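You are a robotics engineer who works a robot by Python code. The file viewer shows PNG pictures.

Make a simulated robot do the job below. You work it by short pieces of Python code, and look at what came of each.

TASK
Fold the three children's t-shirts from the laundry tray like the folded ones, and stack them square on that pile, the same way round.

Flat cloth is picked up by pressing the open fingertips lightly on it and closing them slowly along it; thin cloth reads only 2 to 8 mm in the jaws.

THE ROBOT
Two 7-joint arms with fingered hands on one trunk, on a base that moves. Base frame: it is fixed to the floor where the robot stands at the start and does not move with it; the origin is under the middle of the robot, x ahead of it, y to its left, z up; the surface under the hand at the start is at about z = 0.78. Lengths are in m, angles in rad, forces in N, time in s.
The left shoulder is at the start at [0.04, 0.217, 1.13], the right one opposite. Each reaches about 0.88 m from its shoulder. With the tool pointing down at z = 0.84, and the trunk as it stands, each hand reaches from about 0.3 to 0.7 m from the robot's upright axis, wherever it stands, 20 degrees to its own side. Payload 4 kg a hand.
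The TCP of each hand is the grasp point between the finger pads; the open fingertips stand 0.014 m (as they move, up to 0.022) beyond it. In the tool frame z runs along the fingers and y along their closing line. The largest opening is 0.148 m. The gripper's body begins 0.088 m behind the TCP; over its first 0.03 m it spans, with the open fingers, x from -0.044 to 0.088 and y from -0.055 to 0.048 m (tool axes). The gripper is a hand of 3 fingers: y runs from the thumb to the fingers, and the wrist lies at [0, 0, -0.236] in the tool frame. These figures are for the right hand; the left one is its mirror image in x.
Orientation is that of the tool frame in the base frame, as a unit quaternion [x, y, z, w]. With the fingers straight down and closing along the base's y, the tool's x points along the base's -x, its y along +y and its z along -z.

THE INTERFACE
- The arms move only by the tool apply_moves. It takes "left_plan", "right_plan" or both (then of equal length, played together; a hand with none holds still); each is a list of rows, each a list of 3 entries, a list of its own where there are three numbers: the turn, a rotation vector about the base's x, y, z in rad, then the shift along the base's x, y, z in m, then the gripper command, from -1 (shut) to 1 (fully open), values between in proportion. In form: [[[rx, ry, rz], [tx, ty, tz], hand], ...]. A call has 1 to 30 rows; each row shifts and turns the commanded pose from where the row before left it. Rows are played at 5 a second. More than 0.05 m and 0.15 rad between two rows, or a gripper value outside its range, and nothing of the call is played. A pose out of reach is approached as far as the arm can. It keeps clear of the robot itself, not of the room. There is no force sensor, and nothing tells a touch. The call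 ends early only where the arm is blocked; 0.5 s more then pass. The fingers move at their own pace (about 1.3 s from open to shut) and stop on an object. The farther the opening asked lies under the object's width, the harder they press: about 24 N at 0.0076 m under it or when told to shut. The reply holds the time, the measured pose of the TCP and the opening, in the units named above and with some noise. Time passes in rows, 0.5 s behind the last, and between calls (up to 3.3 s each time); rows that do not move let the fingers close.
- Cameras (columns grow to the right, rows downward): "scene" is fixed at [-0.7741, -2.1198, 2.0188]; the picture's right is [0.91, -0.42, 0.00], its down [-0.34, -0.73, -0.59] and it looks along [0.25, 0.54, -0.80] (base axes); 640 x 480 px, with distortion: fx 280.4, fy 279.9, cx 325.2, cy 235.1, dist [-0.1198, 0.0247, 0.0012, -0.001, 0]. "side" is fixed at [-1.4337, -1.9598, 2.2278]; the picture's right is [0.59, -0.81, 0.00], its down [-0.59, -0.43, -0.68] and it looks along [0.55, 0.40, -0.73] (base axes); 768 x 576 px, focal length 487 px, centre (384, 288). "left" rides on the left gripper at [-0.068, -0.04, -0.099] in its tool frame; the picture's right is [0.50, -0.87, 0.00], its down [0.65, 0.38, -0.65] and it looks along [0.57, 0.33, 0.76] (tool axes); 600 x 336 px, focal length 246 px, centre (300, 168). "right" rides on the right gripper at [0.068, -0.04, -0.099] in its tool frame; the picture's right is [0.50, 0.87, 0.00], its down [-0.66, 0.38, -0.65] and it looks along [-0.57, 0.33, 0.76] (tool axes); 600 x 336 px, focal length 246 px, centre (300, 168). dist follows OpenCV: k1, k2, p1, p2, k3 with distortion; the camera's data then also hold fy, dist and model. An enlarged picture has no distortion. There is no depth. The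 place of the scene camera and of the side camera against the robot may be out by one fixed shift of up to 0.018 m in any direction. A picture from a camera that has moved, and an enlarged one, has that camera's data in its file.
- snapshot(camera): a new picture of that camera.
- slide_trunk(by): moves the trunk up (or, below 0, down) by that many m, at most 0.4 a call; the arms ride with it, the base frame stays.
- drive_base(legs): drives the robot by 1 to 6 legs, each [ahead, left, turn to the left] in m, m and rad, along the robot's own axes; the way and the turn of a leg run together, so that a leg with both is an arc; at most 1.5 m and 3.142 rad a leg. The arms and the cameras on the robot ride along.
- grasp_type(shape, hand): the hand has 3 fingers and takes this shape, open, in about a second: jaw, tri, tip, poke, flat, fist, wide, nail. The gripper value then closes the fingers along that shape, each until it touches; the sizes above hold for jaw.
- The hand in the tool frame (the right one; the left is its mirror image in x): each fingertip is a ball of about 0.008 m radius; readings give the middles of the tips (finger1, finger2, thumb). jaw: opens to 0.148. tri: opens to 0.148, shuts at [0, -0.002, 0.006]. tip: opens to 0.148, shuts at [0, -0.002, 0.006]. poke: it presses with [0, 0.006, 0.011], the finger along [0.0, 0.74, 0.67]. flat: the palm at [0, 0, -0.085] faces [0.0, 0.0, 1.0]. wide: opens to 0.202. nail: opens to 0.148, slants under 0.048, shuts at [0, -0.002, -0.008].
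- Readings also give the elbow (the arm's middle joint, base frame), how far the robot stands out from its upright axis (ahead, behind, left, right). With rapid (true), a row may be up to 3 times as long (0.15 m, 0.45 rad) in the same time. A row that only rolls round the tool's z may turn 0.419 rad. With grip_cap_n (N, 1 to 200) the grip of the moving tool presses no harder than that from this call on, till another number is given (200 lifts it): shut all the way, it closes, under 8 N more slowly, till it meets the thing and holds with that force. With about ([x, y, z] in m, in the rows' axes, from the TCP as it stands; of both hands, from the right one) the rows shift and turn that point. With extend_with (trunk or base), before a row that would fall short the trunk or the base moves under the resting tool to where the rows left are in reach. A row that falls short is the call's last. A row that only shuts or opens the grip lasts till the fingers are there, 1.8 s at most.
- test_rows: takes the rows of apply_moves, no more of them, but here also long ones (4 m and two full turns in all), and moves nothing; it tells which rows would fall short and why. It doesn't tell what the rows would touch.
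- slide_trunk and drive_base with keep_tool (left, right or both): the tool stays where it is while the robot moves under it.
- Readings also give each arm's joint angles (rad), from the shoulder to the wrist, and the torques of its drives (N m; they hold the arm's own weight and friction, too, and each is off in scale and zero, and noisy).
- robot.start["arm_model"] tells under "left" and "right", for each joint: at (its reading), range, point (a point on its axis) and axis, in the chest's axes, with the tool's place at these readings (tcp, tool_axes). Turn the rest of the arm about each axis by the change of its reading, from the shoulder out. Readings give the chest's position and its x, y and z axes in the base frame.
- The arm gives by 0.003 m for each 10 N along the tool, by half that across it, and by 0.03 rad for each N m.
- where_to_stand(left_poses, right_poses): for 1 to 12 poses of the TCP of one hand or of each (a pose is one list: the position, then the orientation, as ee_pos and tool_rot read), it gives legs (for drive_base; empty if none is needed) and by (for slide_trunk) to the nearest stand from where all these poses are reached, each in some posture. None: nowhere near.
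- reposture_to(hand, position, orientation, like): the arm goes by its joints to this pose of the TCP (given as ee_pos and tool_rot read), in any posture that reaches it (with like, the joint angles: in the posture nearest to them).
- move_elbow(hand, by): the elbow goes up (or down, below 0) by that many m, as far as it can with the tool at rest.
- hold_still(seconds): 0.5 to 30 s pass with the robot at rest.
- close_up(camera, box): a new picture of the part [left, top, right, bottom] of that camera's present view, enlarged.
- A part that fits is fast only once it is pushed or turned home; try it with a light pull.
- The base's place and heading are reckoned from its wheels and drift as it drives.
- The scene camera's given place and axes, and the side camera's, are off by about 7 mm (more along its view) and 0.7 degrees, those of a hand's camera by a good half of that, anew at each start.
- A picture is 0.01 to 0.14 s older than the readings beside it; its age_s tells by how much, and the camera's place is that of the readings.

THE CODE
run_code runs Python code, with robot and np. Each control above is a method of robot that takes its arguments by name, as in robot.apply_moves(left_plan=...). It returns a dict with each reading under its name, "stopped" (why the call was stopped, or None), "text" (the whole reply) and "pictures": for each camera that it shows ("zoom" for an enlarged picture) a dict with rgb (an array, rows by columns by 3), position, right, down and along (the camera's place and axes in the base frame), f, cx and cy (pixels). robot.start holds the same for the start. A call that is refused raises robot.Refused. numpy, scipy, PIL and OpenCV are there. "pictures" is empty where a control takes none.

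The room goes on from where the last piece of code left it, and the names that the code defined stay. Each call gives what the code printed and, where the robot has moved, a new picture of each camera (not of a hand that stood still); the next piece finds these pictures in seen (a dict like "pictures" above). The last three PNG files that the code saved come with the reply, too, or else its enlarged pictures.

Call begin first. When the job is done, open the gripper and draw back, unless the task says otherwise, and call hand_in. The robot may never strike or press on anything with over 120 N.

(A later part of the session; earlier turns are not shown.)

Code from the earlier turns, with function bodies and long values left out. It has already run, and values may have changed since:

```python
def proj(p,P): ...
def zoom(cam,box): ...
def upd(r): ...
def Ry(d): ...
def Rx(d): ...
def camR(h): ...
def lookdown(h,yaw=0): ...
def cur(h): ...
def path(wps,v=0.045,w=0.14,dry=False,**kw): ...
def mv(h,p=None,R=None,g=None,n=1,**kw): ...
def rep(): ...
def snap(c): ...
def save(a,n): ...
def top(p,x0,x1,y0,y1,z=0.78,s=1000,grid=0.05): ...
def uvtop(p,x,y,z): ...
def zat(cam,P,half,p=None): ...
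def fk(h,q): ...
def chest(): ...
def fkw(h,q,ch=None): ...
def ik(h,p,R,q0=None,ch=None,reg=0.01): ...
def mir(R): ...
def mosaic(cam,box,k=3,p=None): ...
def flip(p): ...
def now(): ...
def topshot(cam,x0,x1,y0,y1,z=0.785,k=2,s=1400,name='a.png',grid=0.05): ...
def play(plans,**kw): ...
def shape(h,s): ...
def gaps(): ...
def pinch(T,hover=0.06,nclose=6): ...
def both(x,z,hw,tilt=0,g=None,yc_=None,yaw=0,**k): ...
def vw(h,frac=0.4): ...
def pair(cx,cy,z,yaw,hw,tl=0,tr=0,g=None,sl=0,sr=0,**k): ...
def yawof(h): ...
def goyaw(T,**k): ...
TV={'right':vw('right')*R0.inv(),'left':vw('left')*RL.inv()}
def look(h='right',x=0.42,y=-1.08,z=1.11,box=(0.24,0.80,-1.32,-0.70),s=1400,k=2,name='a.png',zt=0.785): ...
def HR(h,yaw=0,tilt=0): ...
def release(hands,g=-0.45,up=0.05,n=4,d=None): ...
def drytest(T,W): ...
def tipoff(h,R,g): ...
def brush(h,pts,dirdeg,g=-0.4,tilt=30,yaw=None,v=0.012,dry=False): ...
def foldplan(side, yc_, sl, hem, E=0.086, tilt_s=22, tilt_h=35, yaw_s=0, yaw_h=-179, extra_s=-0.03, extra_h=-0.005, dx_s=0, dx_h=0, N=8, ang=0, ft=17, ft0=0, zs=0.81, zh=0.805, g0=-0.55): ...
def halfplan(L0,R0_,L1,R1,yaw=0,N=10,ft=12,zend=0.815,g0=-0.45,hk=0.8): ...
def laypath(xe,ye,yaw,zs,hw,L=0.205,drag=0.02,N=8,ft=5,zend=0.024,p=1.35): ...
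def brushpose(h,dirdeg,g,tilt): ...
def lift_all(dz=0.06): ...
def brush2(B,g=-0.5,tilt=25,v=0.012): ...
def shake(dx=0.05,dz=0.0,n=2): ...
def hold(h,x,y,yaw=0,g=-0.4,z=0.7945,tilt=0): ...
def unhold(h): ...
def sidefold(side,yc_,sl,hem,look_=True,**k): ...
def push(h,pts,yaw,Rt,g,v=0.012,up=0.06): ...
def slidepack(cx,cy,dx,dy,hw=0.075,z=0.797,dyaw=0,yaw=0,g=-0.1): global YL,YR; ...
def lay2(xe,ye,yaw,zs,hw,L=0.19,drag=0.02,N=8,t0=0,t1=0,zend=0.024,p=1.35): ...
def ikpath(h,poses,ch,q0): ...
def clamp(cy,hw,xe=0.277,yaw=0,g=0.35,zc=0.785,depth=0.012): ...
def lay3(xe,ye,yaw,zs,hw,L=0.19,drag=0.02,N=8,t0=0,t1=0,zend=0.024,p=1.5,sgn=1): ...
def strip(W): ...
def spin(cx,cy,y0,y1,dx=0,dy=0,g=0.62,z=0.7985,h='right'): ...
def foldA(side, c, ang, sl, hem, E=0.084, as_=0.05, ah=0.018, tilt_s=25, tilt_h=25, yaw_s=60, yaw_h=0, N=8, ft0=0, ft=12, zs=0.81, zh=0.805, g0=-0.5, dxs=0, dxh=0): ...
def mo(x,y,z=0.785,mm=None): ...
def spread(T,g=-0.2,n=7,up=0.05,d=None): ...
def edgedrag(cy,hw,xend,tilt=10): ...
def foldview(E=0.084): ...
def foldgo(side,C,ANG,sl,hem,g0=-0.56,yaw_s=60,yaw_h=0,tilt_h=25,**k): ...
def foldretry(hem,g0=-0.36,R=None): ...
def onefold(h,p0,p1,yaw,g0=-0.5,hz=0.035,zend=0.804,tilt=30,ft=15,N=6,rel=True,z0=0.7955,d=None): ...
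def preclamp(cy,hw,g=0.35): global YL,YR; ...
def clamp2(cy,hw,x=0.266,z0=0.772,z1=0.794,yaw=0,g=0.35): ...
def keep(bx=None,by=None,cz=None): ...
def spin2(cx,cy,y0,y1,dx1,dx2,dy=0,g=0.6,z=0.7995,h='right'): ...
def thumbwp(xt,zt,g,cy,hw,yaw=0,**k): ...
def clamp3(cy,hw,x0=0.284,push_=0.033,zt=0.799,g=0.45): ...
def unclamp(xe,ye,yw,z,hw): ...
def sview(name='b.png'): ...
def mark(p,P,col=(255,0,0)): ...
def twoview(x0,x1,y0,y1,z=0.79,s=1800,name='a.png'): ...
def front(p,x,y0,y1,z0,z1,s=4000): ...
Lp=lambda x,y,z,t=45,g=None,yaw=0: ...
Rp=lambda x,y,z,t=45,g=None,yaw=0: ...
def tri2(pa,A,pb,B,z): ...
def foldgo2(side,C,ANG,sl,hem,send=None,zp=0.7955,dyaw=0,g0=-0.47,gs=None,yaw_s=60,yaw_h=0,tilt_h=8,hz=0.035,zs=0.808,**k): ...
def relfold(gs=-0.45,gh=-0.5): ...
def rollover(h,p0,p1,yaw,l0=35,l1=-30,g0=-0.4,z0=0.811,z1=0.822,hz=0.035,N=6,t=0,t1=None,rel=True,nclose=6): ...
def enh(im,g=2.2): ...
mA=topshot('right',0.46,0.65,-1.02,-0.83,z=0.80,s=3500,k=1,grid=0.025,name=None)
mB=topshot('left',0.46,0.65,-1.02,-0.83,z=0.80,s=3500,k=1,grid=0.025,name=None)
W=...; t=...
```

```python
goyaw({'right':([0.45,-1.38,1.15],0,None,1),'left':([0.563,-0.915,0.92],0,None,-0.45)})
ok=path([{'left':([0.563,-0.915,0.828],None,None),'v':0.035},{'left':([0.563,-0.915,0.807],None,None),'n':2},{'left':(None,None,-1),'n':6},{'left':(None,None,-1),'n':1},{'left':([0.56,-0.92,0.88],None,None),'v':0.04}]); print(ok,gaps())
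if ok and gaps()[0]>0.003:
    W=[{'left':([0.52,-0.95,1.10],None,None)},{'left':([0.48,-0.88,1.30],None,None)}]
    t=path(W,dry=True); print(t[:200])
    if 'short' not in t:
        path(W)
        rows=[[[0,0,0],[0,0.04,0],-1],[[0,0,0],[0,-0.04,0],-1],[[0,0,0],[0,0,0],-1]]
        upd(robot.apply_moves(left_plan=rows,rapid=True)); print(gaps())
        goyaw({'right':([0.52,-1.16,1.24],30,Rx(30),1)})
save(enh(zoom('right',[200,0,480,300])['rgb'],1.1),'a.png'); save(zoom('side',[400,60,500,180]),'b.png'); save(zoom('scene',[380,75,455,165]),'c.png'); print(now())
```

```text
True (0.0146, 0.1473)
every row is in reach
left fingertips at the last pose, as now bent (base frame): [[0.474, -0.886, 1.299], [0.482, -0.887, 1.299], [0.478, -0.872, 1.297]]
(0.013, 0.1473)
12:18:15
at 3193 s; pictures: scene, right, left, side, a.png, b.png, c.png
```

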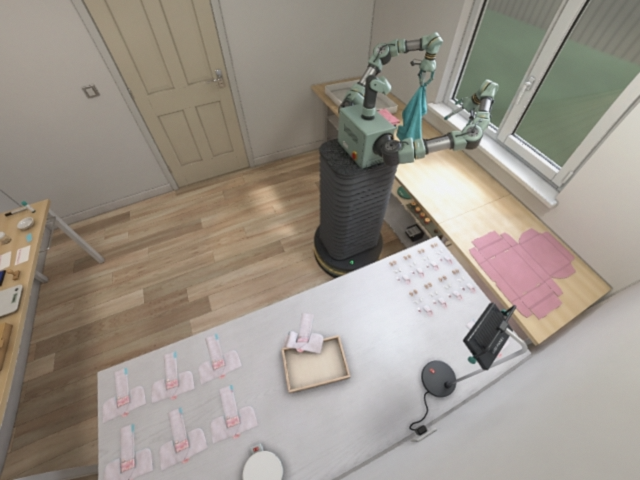

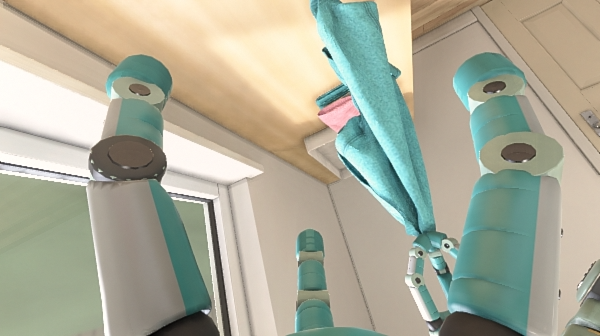

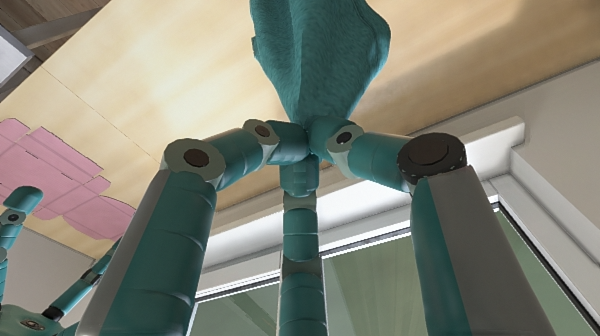

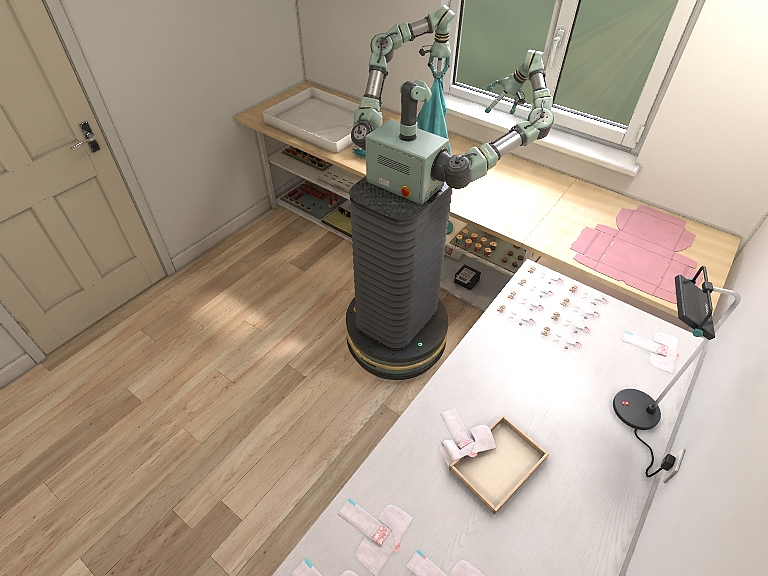

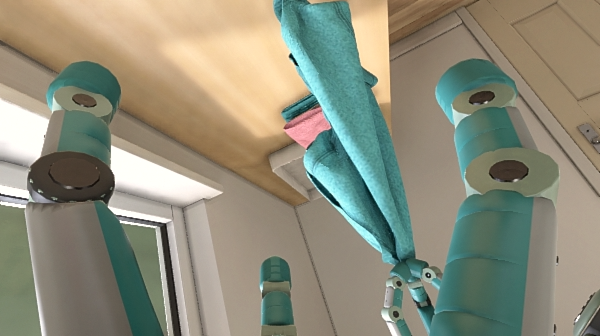

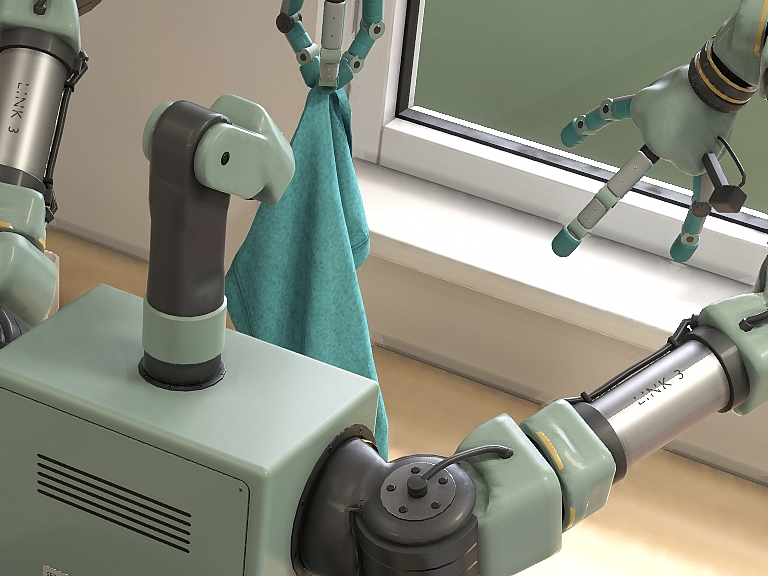

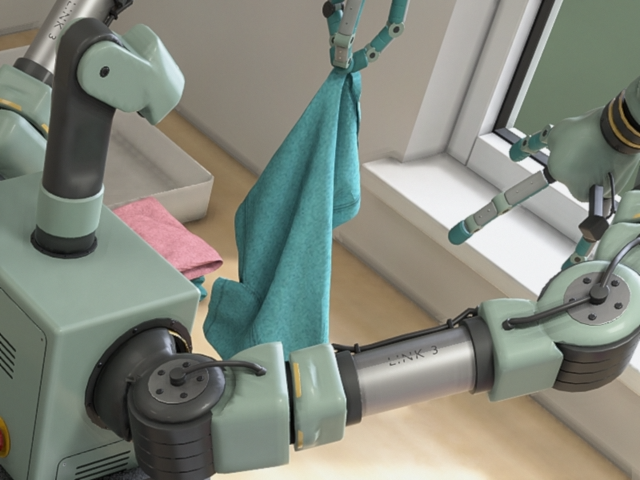

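```python
goyaw({'right':([0.42,-1.48,1.08],0,None,1)})
W=[{'left':([0.50,-0.79,1.27],HR('left',35),None)},{'left':([0.50,-0.84,1.15],None,None)},{'left':([0.50,-1.0,0.96],HR('left',20),None)},{'left':([0.49,-1.13,0.85],HR('left',10),None)},{'left':([0.48,-1.19,0.81],None,None),'v':0.03},
   {'left':(None,None,0.0),'n':4},{'left':([0.48,-1.195,0.88],None,None),'v':0.035}]
t=path(W,dry=True); print(t[:300])
if 'short' not in t:
    path(W); path([{'left':([0.46,-0.9,1.02],None,None)}])
    m=look(x=0.42,y=-1.12,box=(0.28,0.70,-1.28,-0.70),s=2000,zt=0.80); print(now())
```

```text
every row is in reach
left fingertips at the last pose, as now bent (base frame): [[0.474, -1.2, 0.879], [0.482, -1.2, 0.879], [0.477, -1.186, 0.876]]
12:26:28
at 3214 s; pictures: scene, right, left, side, a.png
```

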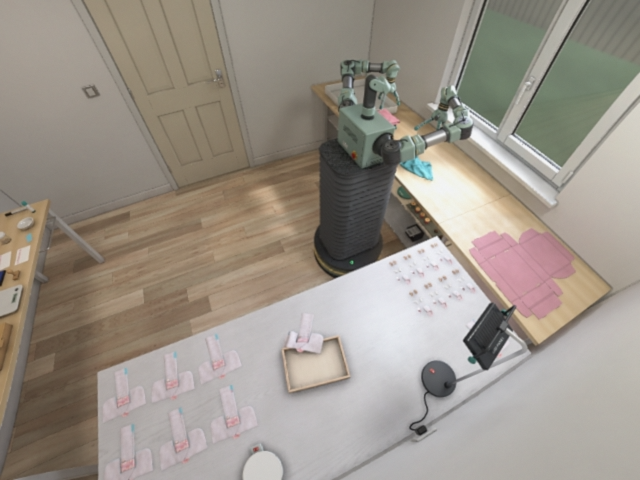

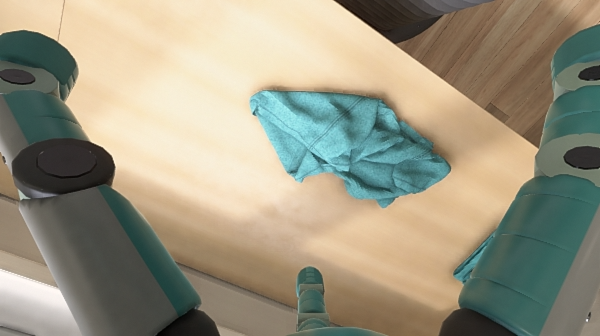

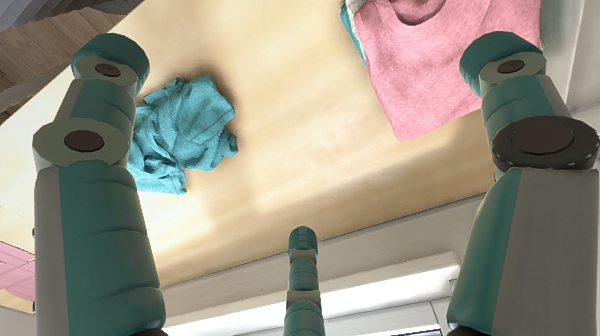

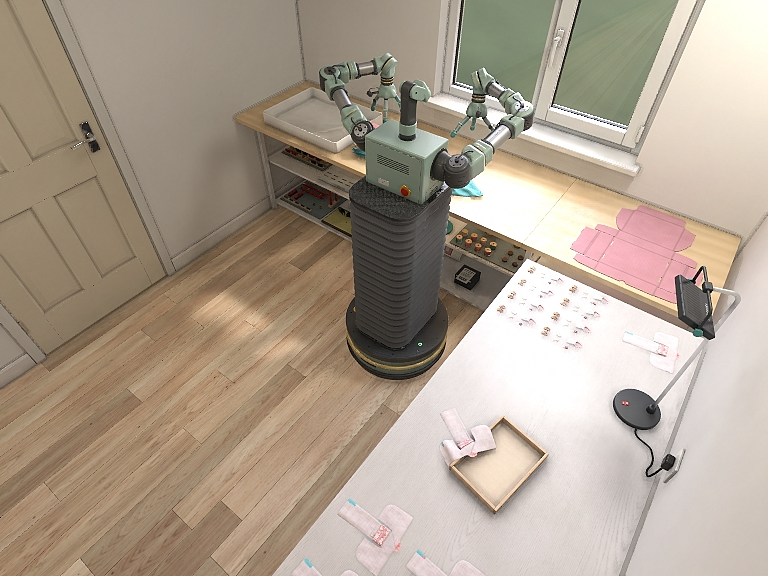

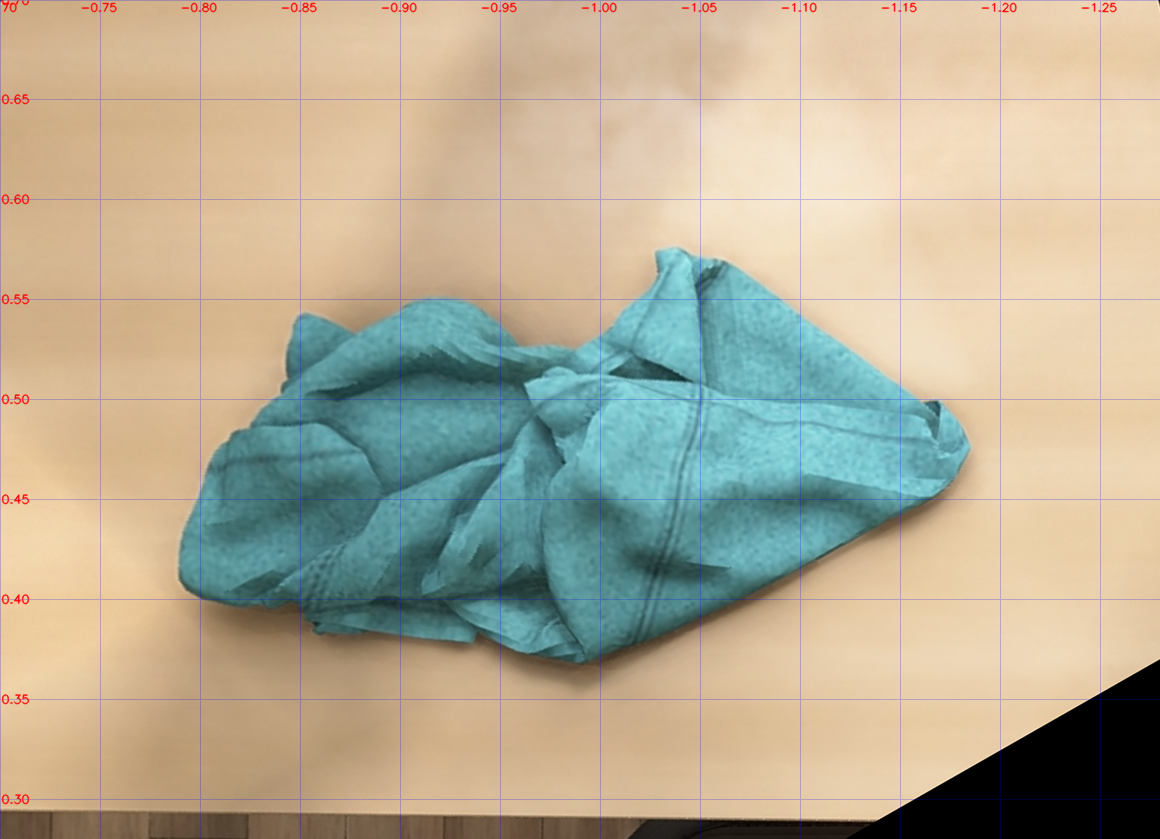

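```python
bx_=(0.45,0.60,-1.13,-0.95)
mA=topshot('right',*bx_,z=0.81,s=3500,k=1,grid=0.025,name=None)
goyaw({'right':([0.42,-1.30,1.1],0,None,1),'left':([0.56,-0.93,0.98],0,TV['left'],1)}); shape('left','wide')
mB=topshot('left',*bx_,z=0.81,s=3500,k=1,grid=0.025,name=None)
save(np.hstack([enh(top(p,*bx_,0.81,3500,0.025),1.25) for p in (mA,mB)]),'a.png'); print(mA['position'],mB['position'])
save(zoom('scene',[402,152,438,184]),'c.png'); print(now())
```

```text
[ 0.3778 -1.1465  1.2284] [ 0.5188 -0.9073  1.0974]
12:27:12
at 3217 s; pictures: scene, right, left, side, a.png, c.png
```

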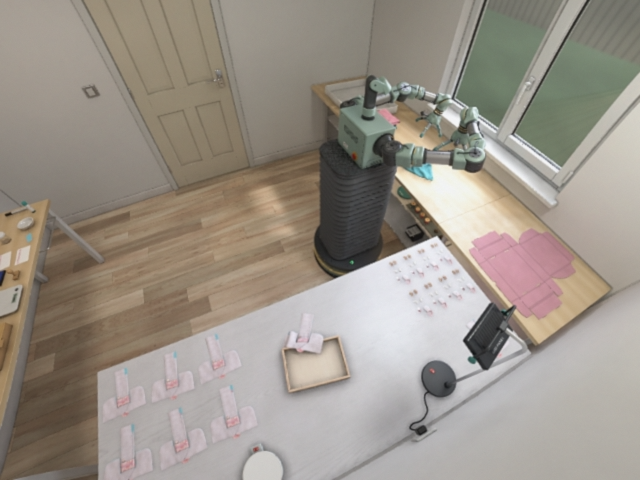

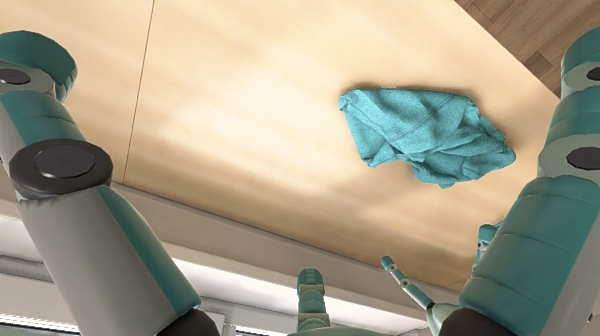

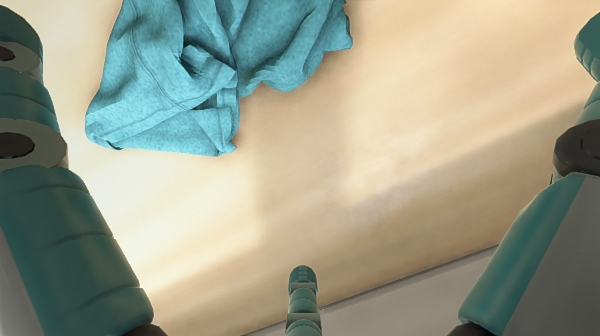

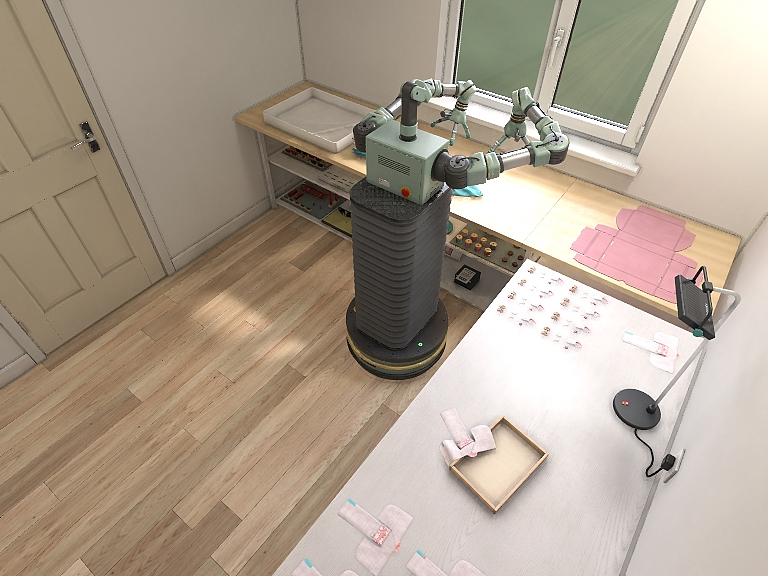

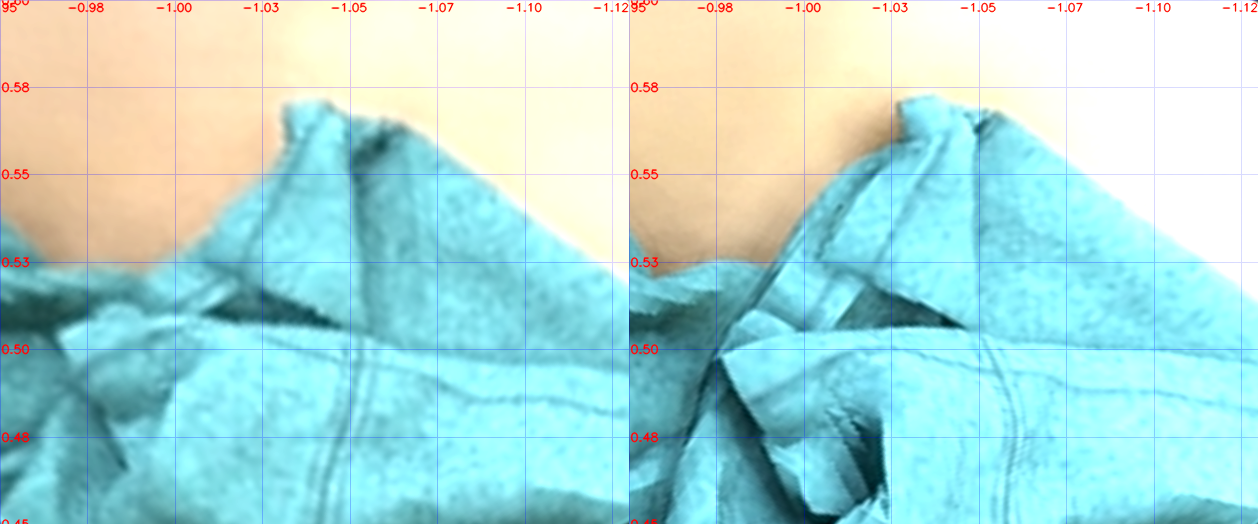

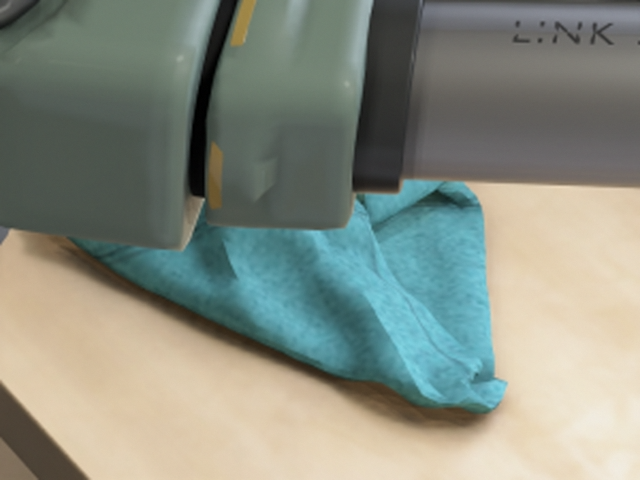

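```python
path([{'left':([0.42,-0.80,0.98],None,None)}])
bx_=(0.36,0.58,-1.0,-0.76)
mB=topshot('left',*bx_,z=0.80,s=4200,k=2,grid=0.025,name=None)
save(enh(top(mB,*bx_,0.80,4200,0),1.4),'a.png'); print(now())
```

```text
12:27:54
at 3219 s; pictures: scene, left, side, a.png
```

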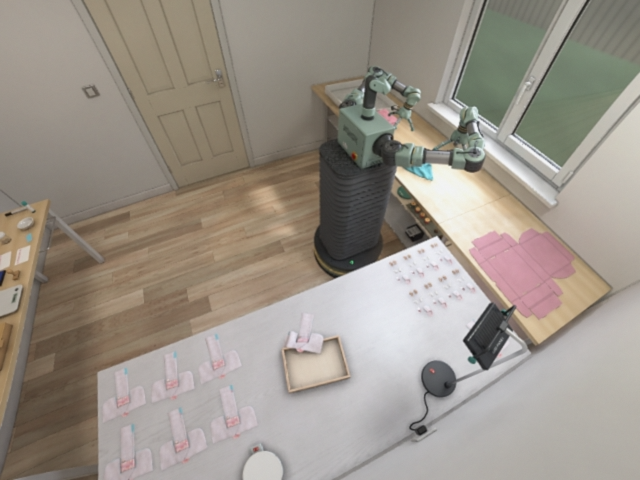

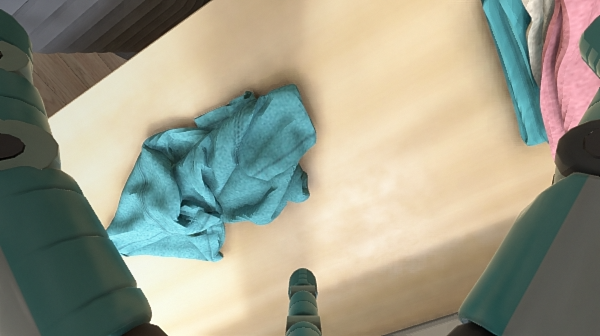

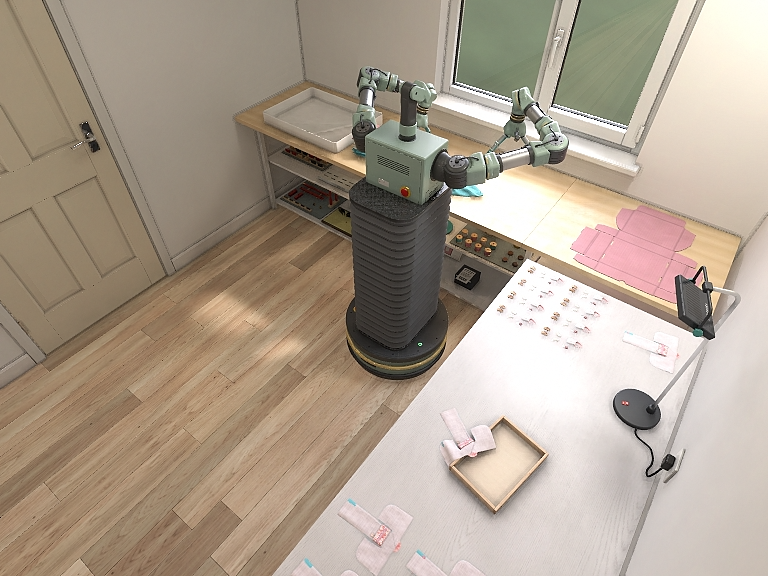

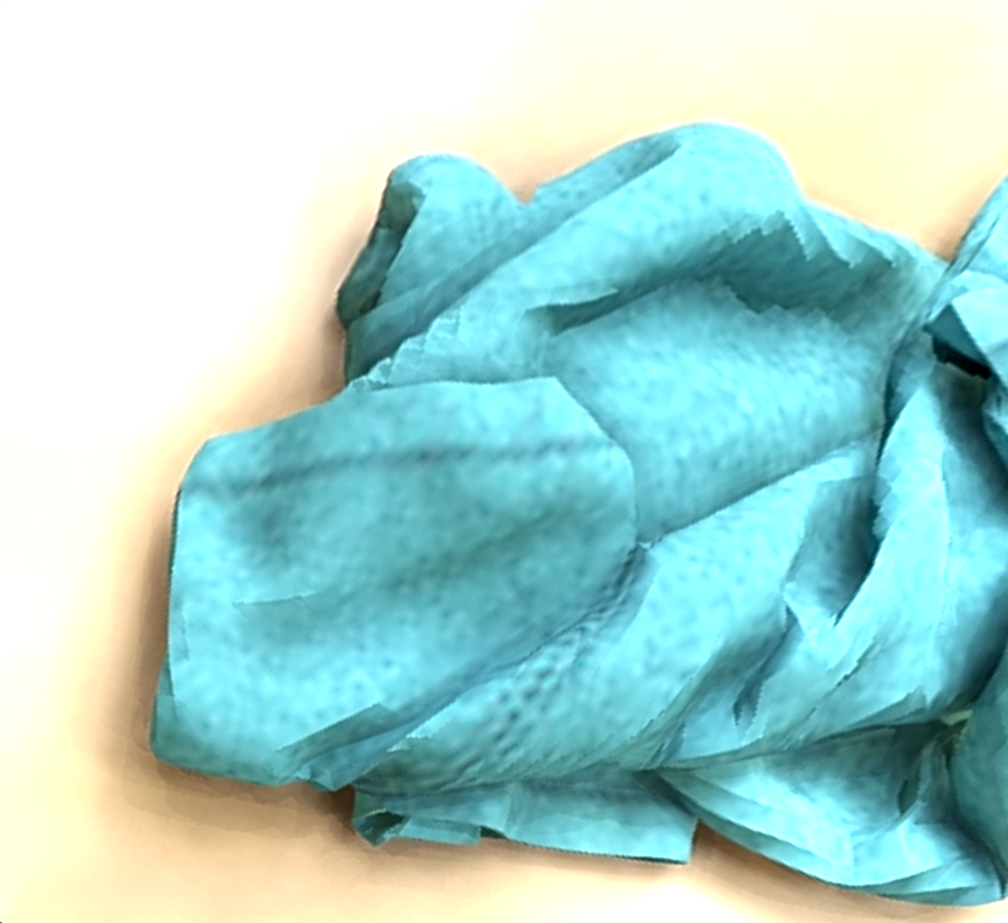

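```python
shape('right','jaw')
goyaw({'left':([0.52,-0.80,1.0],0,TV['left'],1),'right':([0.492,-1.054,0.88],90,None,-0.5)})
ok=path([{'right':([0.492,-1.054,0.825],None,None),'v':0.035},{'right':([0.492,-1.054,0.807],None,None),'n':2},{'right':(None,None,-1),'n':6},{'right':(None,None,-1),'n':1},{'right':([0.47,-1.06,0.86],None,None),'v':0.035}]); print(ok,gaps())
if ok and gaps()[1]>0.003:
    path([{'right':([0.39,-1.12,0.87],HR('right',70),None),'left':([0.56,-0.91,0.99],None,None)}]); print(gaps())
mB=topshot('left',0.36,0.64,-1.20,-0.90,z=0.80,s=3000,k=2,grid=0.025); print(now())
```

```text
True (0.202, 0.0165)
(0.202, 0.0165)
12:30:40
at 3230 s; pictures: scene, right, left, side, a.png
```

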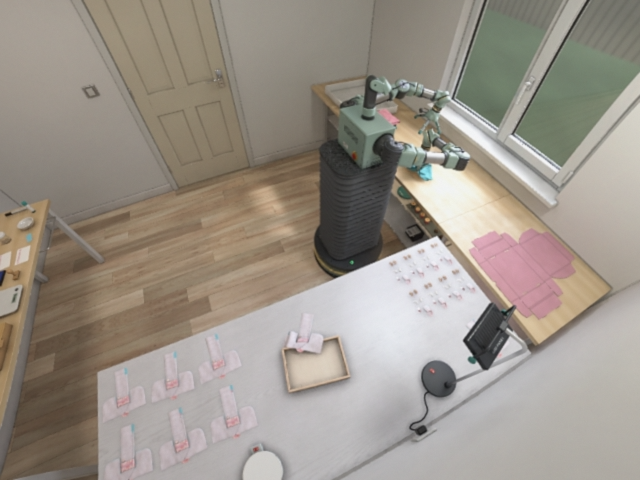

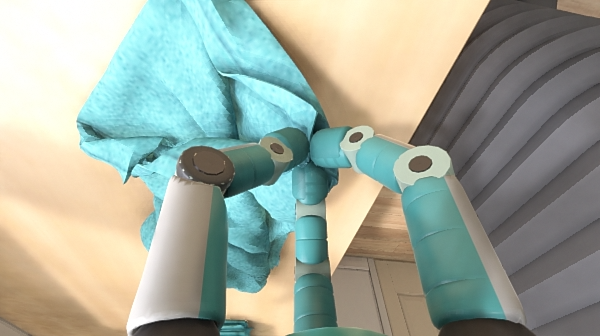

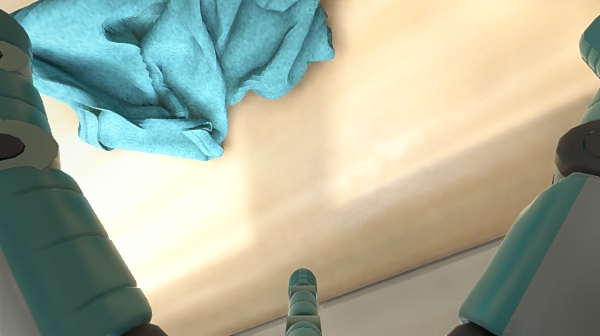

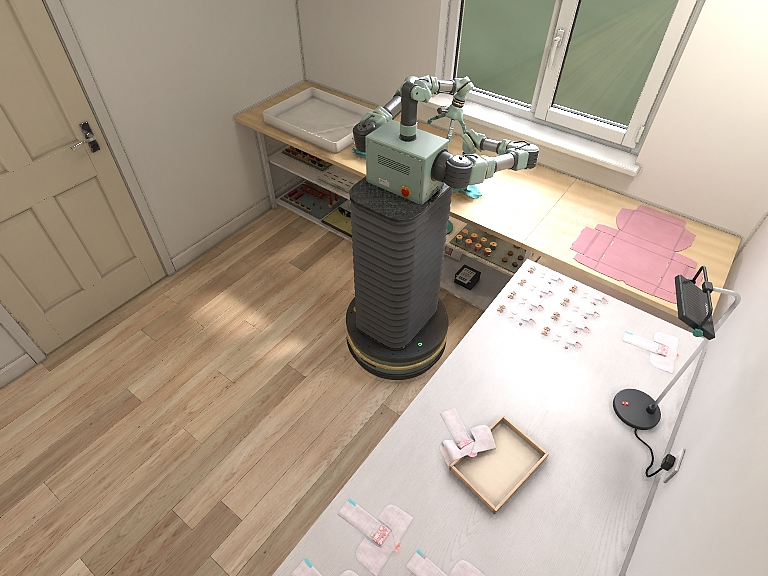

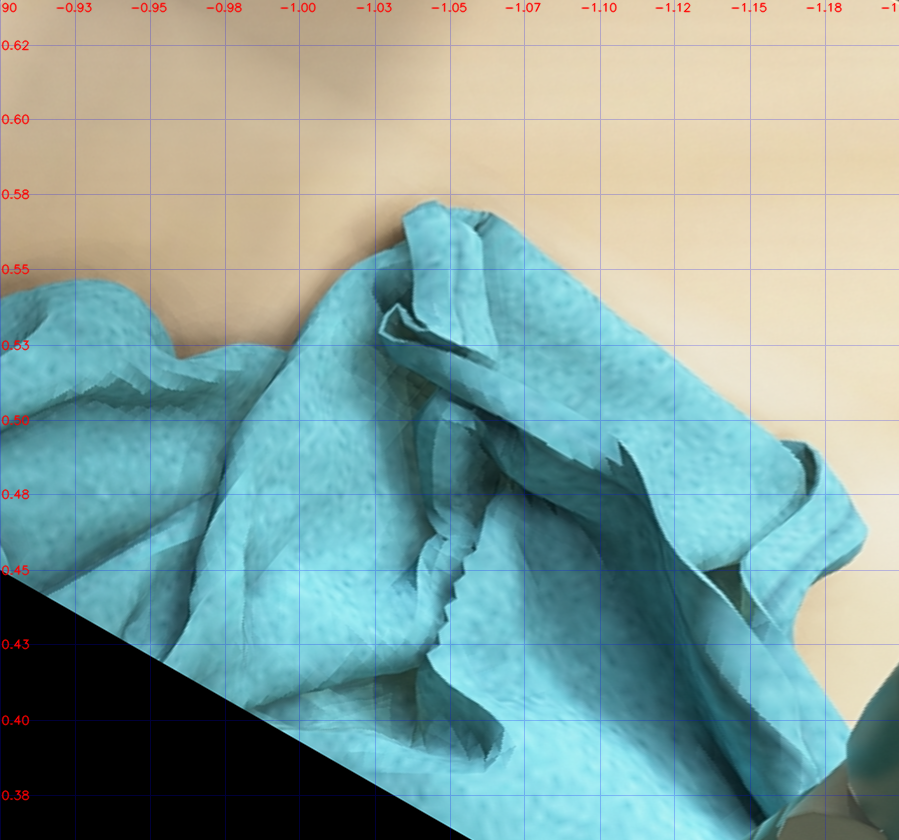

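```python
shape('left','jaw')
goyaw({'left':([0.551,-1.040,0.88],-30,None,-0.5)})
ok=path([{'left':([0.551,-1.040,0.815],None,None),'v':0.035},{'left':([0.551,-1.040,0.797],None,None),'n':2},{'left':(None,None,-1),'n':6},{'left':(None,None,-1),'n':1},{'left':([0.555,-1.03,0.86],None,None),'v':0.04}]); print(ok,gaps())
YL,YR=-20,40; cy=-1.02
if ok and min(gaps())>0.003:
    W=[{'left':([0.55,-0.97,1.05],None,None),'right':([0.42,-1.15,1.05],HR('right',55),None)},pair(0.45,cy,1.29,0,0.128)]
    t=path(W,dry=True); print(t[:200])
    if 'short' not in t:
        path(W); shake(dx=0.04,n=1); print(gaps())
        save(zoom('side',[410,60,550,200]),'b.png'); save(zoom('scene',[380,80,490,185]),'c.png')
print(now())
```

```text
True (0.0169, 0.0165)
every row is in reach
left fingertips at the last pose, as now bent (base frame): [[0.44, -0.894, 1.289], [0.454, -0.899, 1.289], [0.452, -0.885, 1.288]]
right fingertips at the last pose, as now bent
(0.0162, 0.0164)
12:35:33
at 3244 s; pictures: scene, right, left, side, b.png, c.png
```

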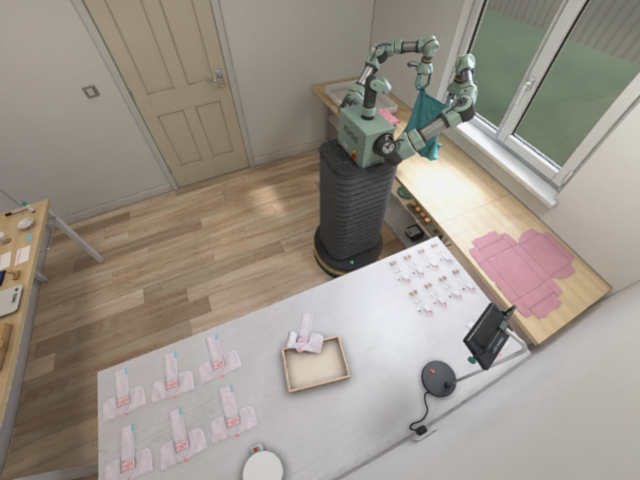

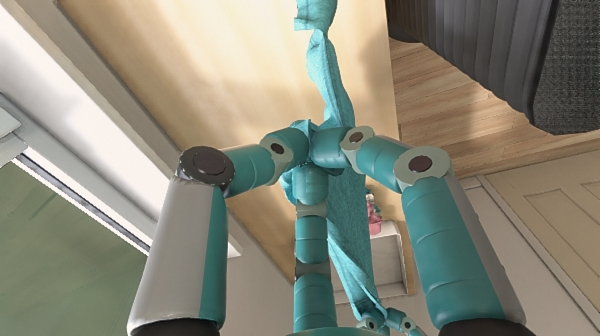

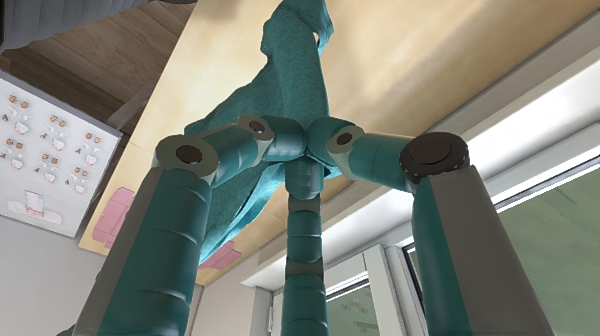

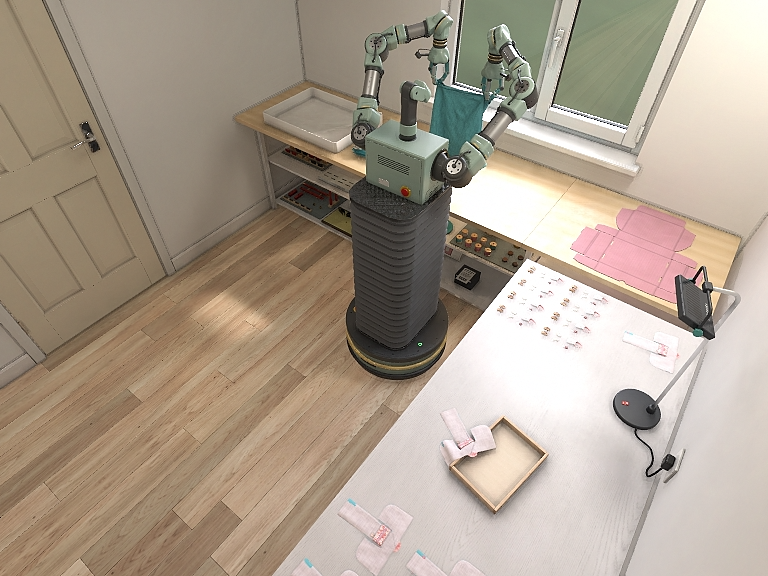

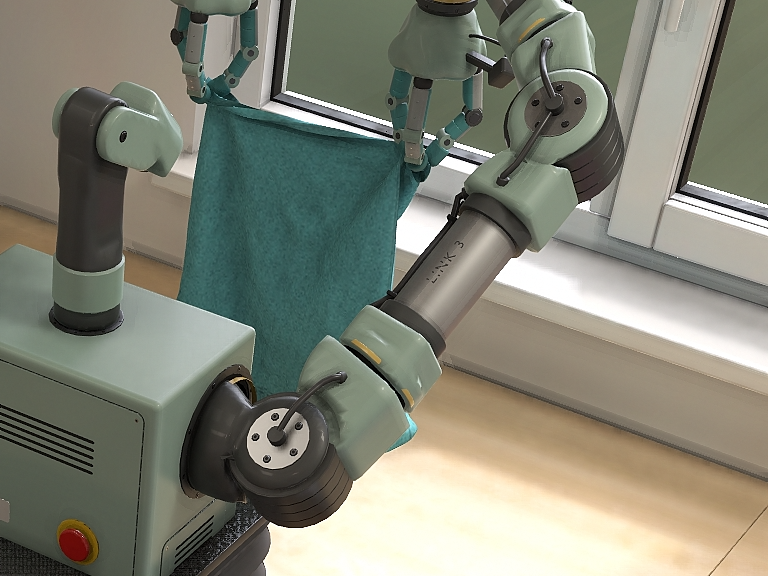

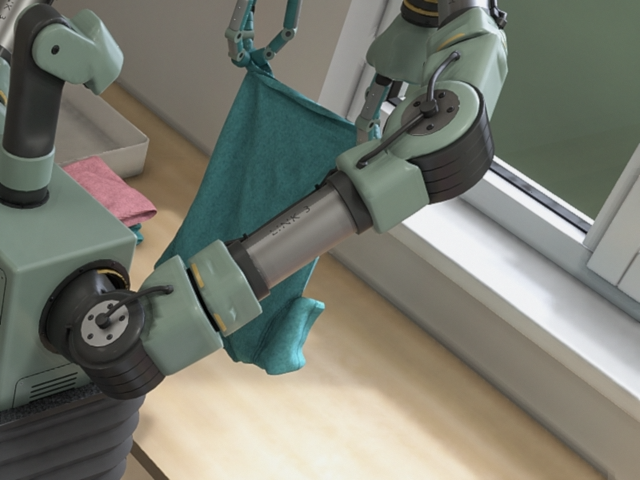

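```python
import time
print(cur('left'),cur('right'),gaps())
```

```text
(array([ 0.45 , -0.892,  1.29 ]), Rotation.from_matrix(array([[ 0.9397, -0.342 ,  0.    ],
                            [-0.342 , -0.9397, -0.    ],
                            [ 0.    ,  0.    , -1.    ]]))) (array([ 0.45 , -1.148,  1.29 ]), Rotation.from_matrix(array([[-0.766 , -0.6428,  0.    ],
                            [-0.6428,  0.766 ,  0.    ],
                            [-0.    ,  0.    , -1.    ]]))) (0.0162, 0.0164)
at 3244 s; pictures: none, as the robot has not moved
```

```python
a=snap('scene'); b=snap('side')
for nm,p in (('scene',a),('side',b)):
    print(nm,[np.round(proj(p,np.array(q))) for q in ([0.45,-0.89,1.29],[0.45,-1.15,1.29],[0.45,-0.89,0.85],[0.45,-1.15,0.85])])
l=snap('left'); r=snap('right')
save(np.vstack([l['rgb'],r['rgb']]),'a.png')
save(a['rgb'],'b.png'); save(b['rgb'],'c.png')
```

```text
scene [array([431.,  77.]), array([463.,  98.]), array([411., 144.]), array([436., 167.])]
side [array([440.,  78.]), array([492.,  94.]), array([432., 165.]), array([478., 182.])]
at 3248 s; pictures: a.png, b.png, c.png
```

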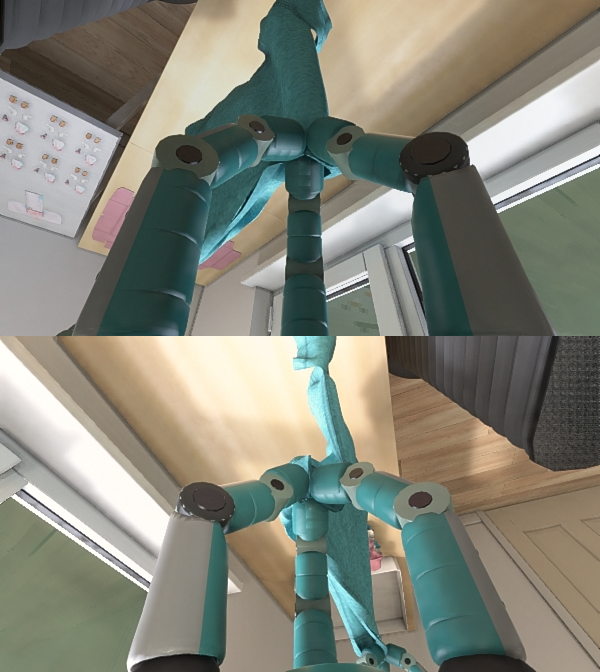

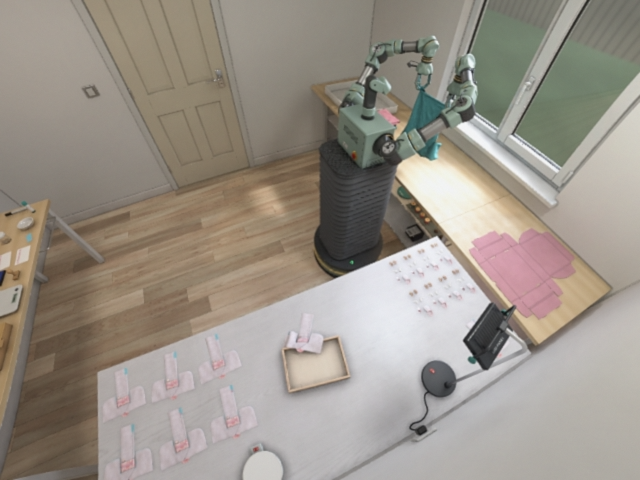

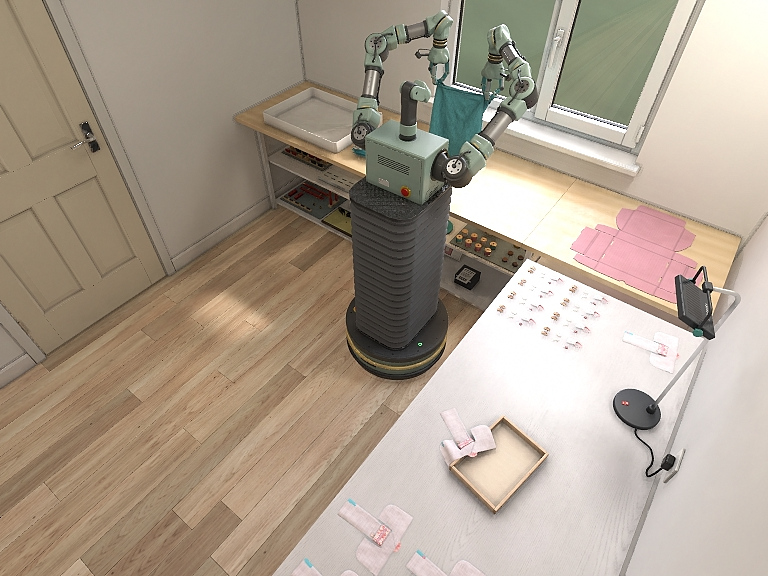

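```python
t0=time.time()
W=[pair(0.47,-1.0,1.39,0,0.128,v=0.04)]
t=path(W,dry=True); print(t[:300])
if 'short' not in t:
    path(W)
    z=zoom('side',[410,60,530,170]); save(z['rgb'],'a.png')
    z2=zoom('scene',[385,60,485,170]); save(z2['rgb'],'b.png')
print(gaps(),time.time()-t0)
```

```text
every row is in reach
left fingertips at the last pose, as now bent (base frame): [[0.461, -0.875, 1.389], [0.474, -0.879, 1.389], [0.472, -0.865, 1.388]]
right fingertips at the last pose, as now bent (base frame): [[0.462, -1.132, 1.388], [0.472, -1.122, 1.388], [0.476, -1.139, 1.387]]
(0.0162, 0.0164) 32.35881781578064
at 3252 s; pictures: scene, right, left, side, a.png, b.png
```

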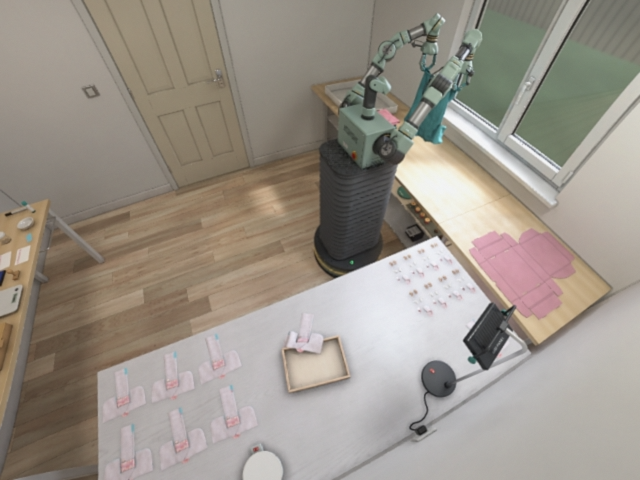

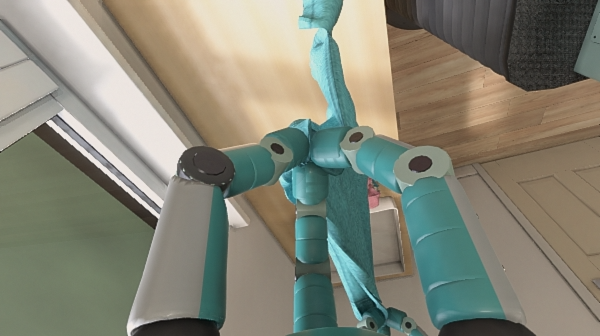

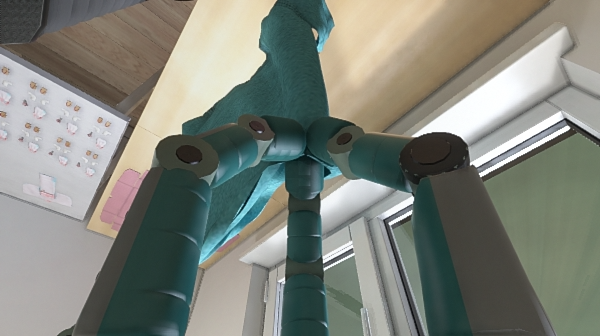

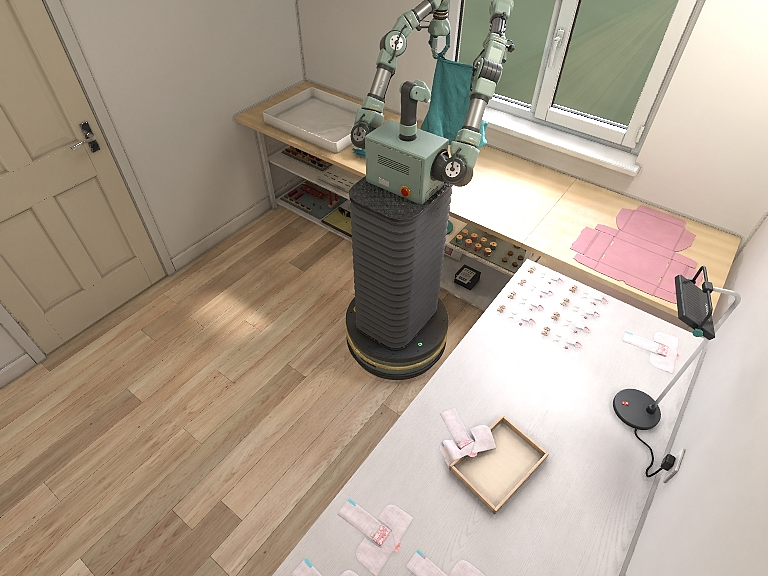

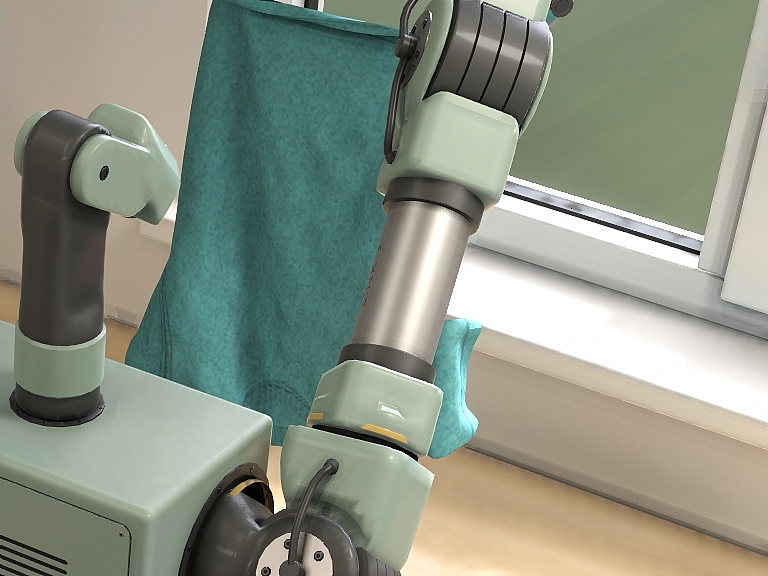

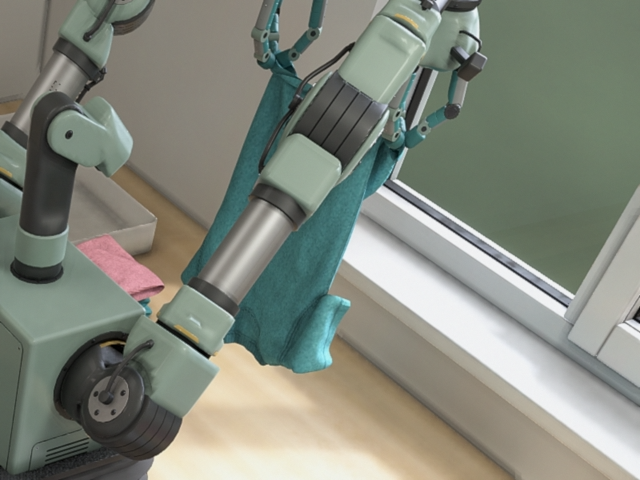

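```python
z=zoom('side',[440,122,472,150]); im=z['rgb'].astype(float)
im=np.clip((im-np.percentile(im,1))*2.2,0,255).astype(np.uint8); save(im,'a.png')
z2=zoom('scene',[408,118,440,150]); im=z2['rgb'].astype(float); im=np.clip((im-np.percentile(im,1))*1.8,0,255).astype(np.uint8); save(im,'b.png')
```

```text
at 3253 s; pictures: a.png, b.png
```

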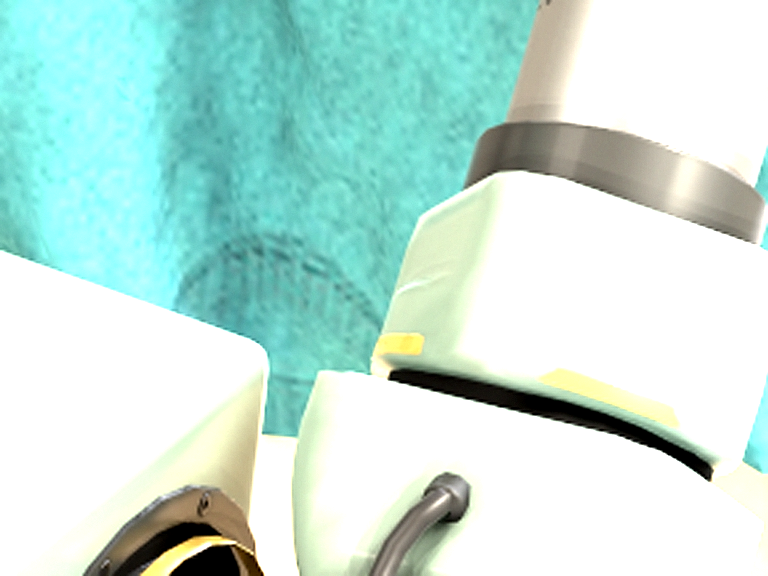

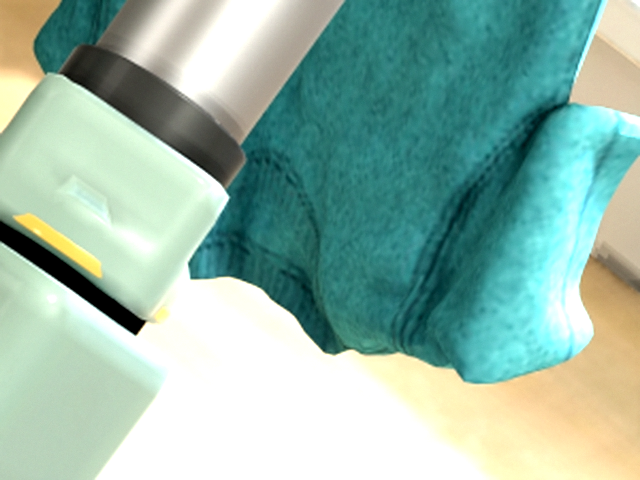

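```python
z=zoom('side',[444,126,468,147]); g=z['rgb'][...,1].astype(float)
import cv2
g=cv2.GaussianBlur(g,(0,0),2)
A=np.clip((g-50)/(130-50)*255,0,255).astype(np.uint8)
z2=zoom('scene',[414,122,432,138]); g=z2['rgb'][...,1].astype(float); g=cv2.GaussianBlur(g,(0,0),1.5)
B=np.clip((g-35)/(130-35)*255,0,255).astype(np.uint8)
save(np.dstack([A]*3),'a.png'); save(np.dstack([B]*3),'b.png')
```

```text
at 3253 s; pictures: a.png, b.png
```

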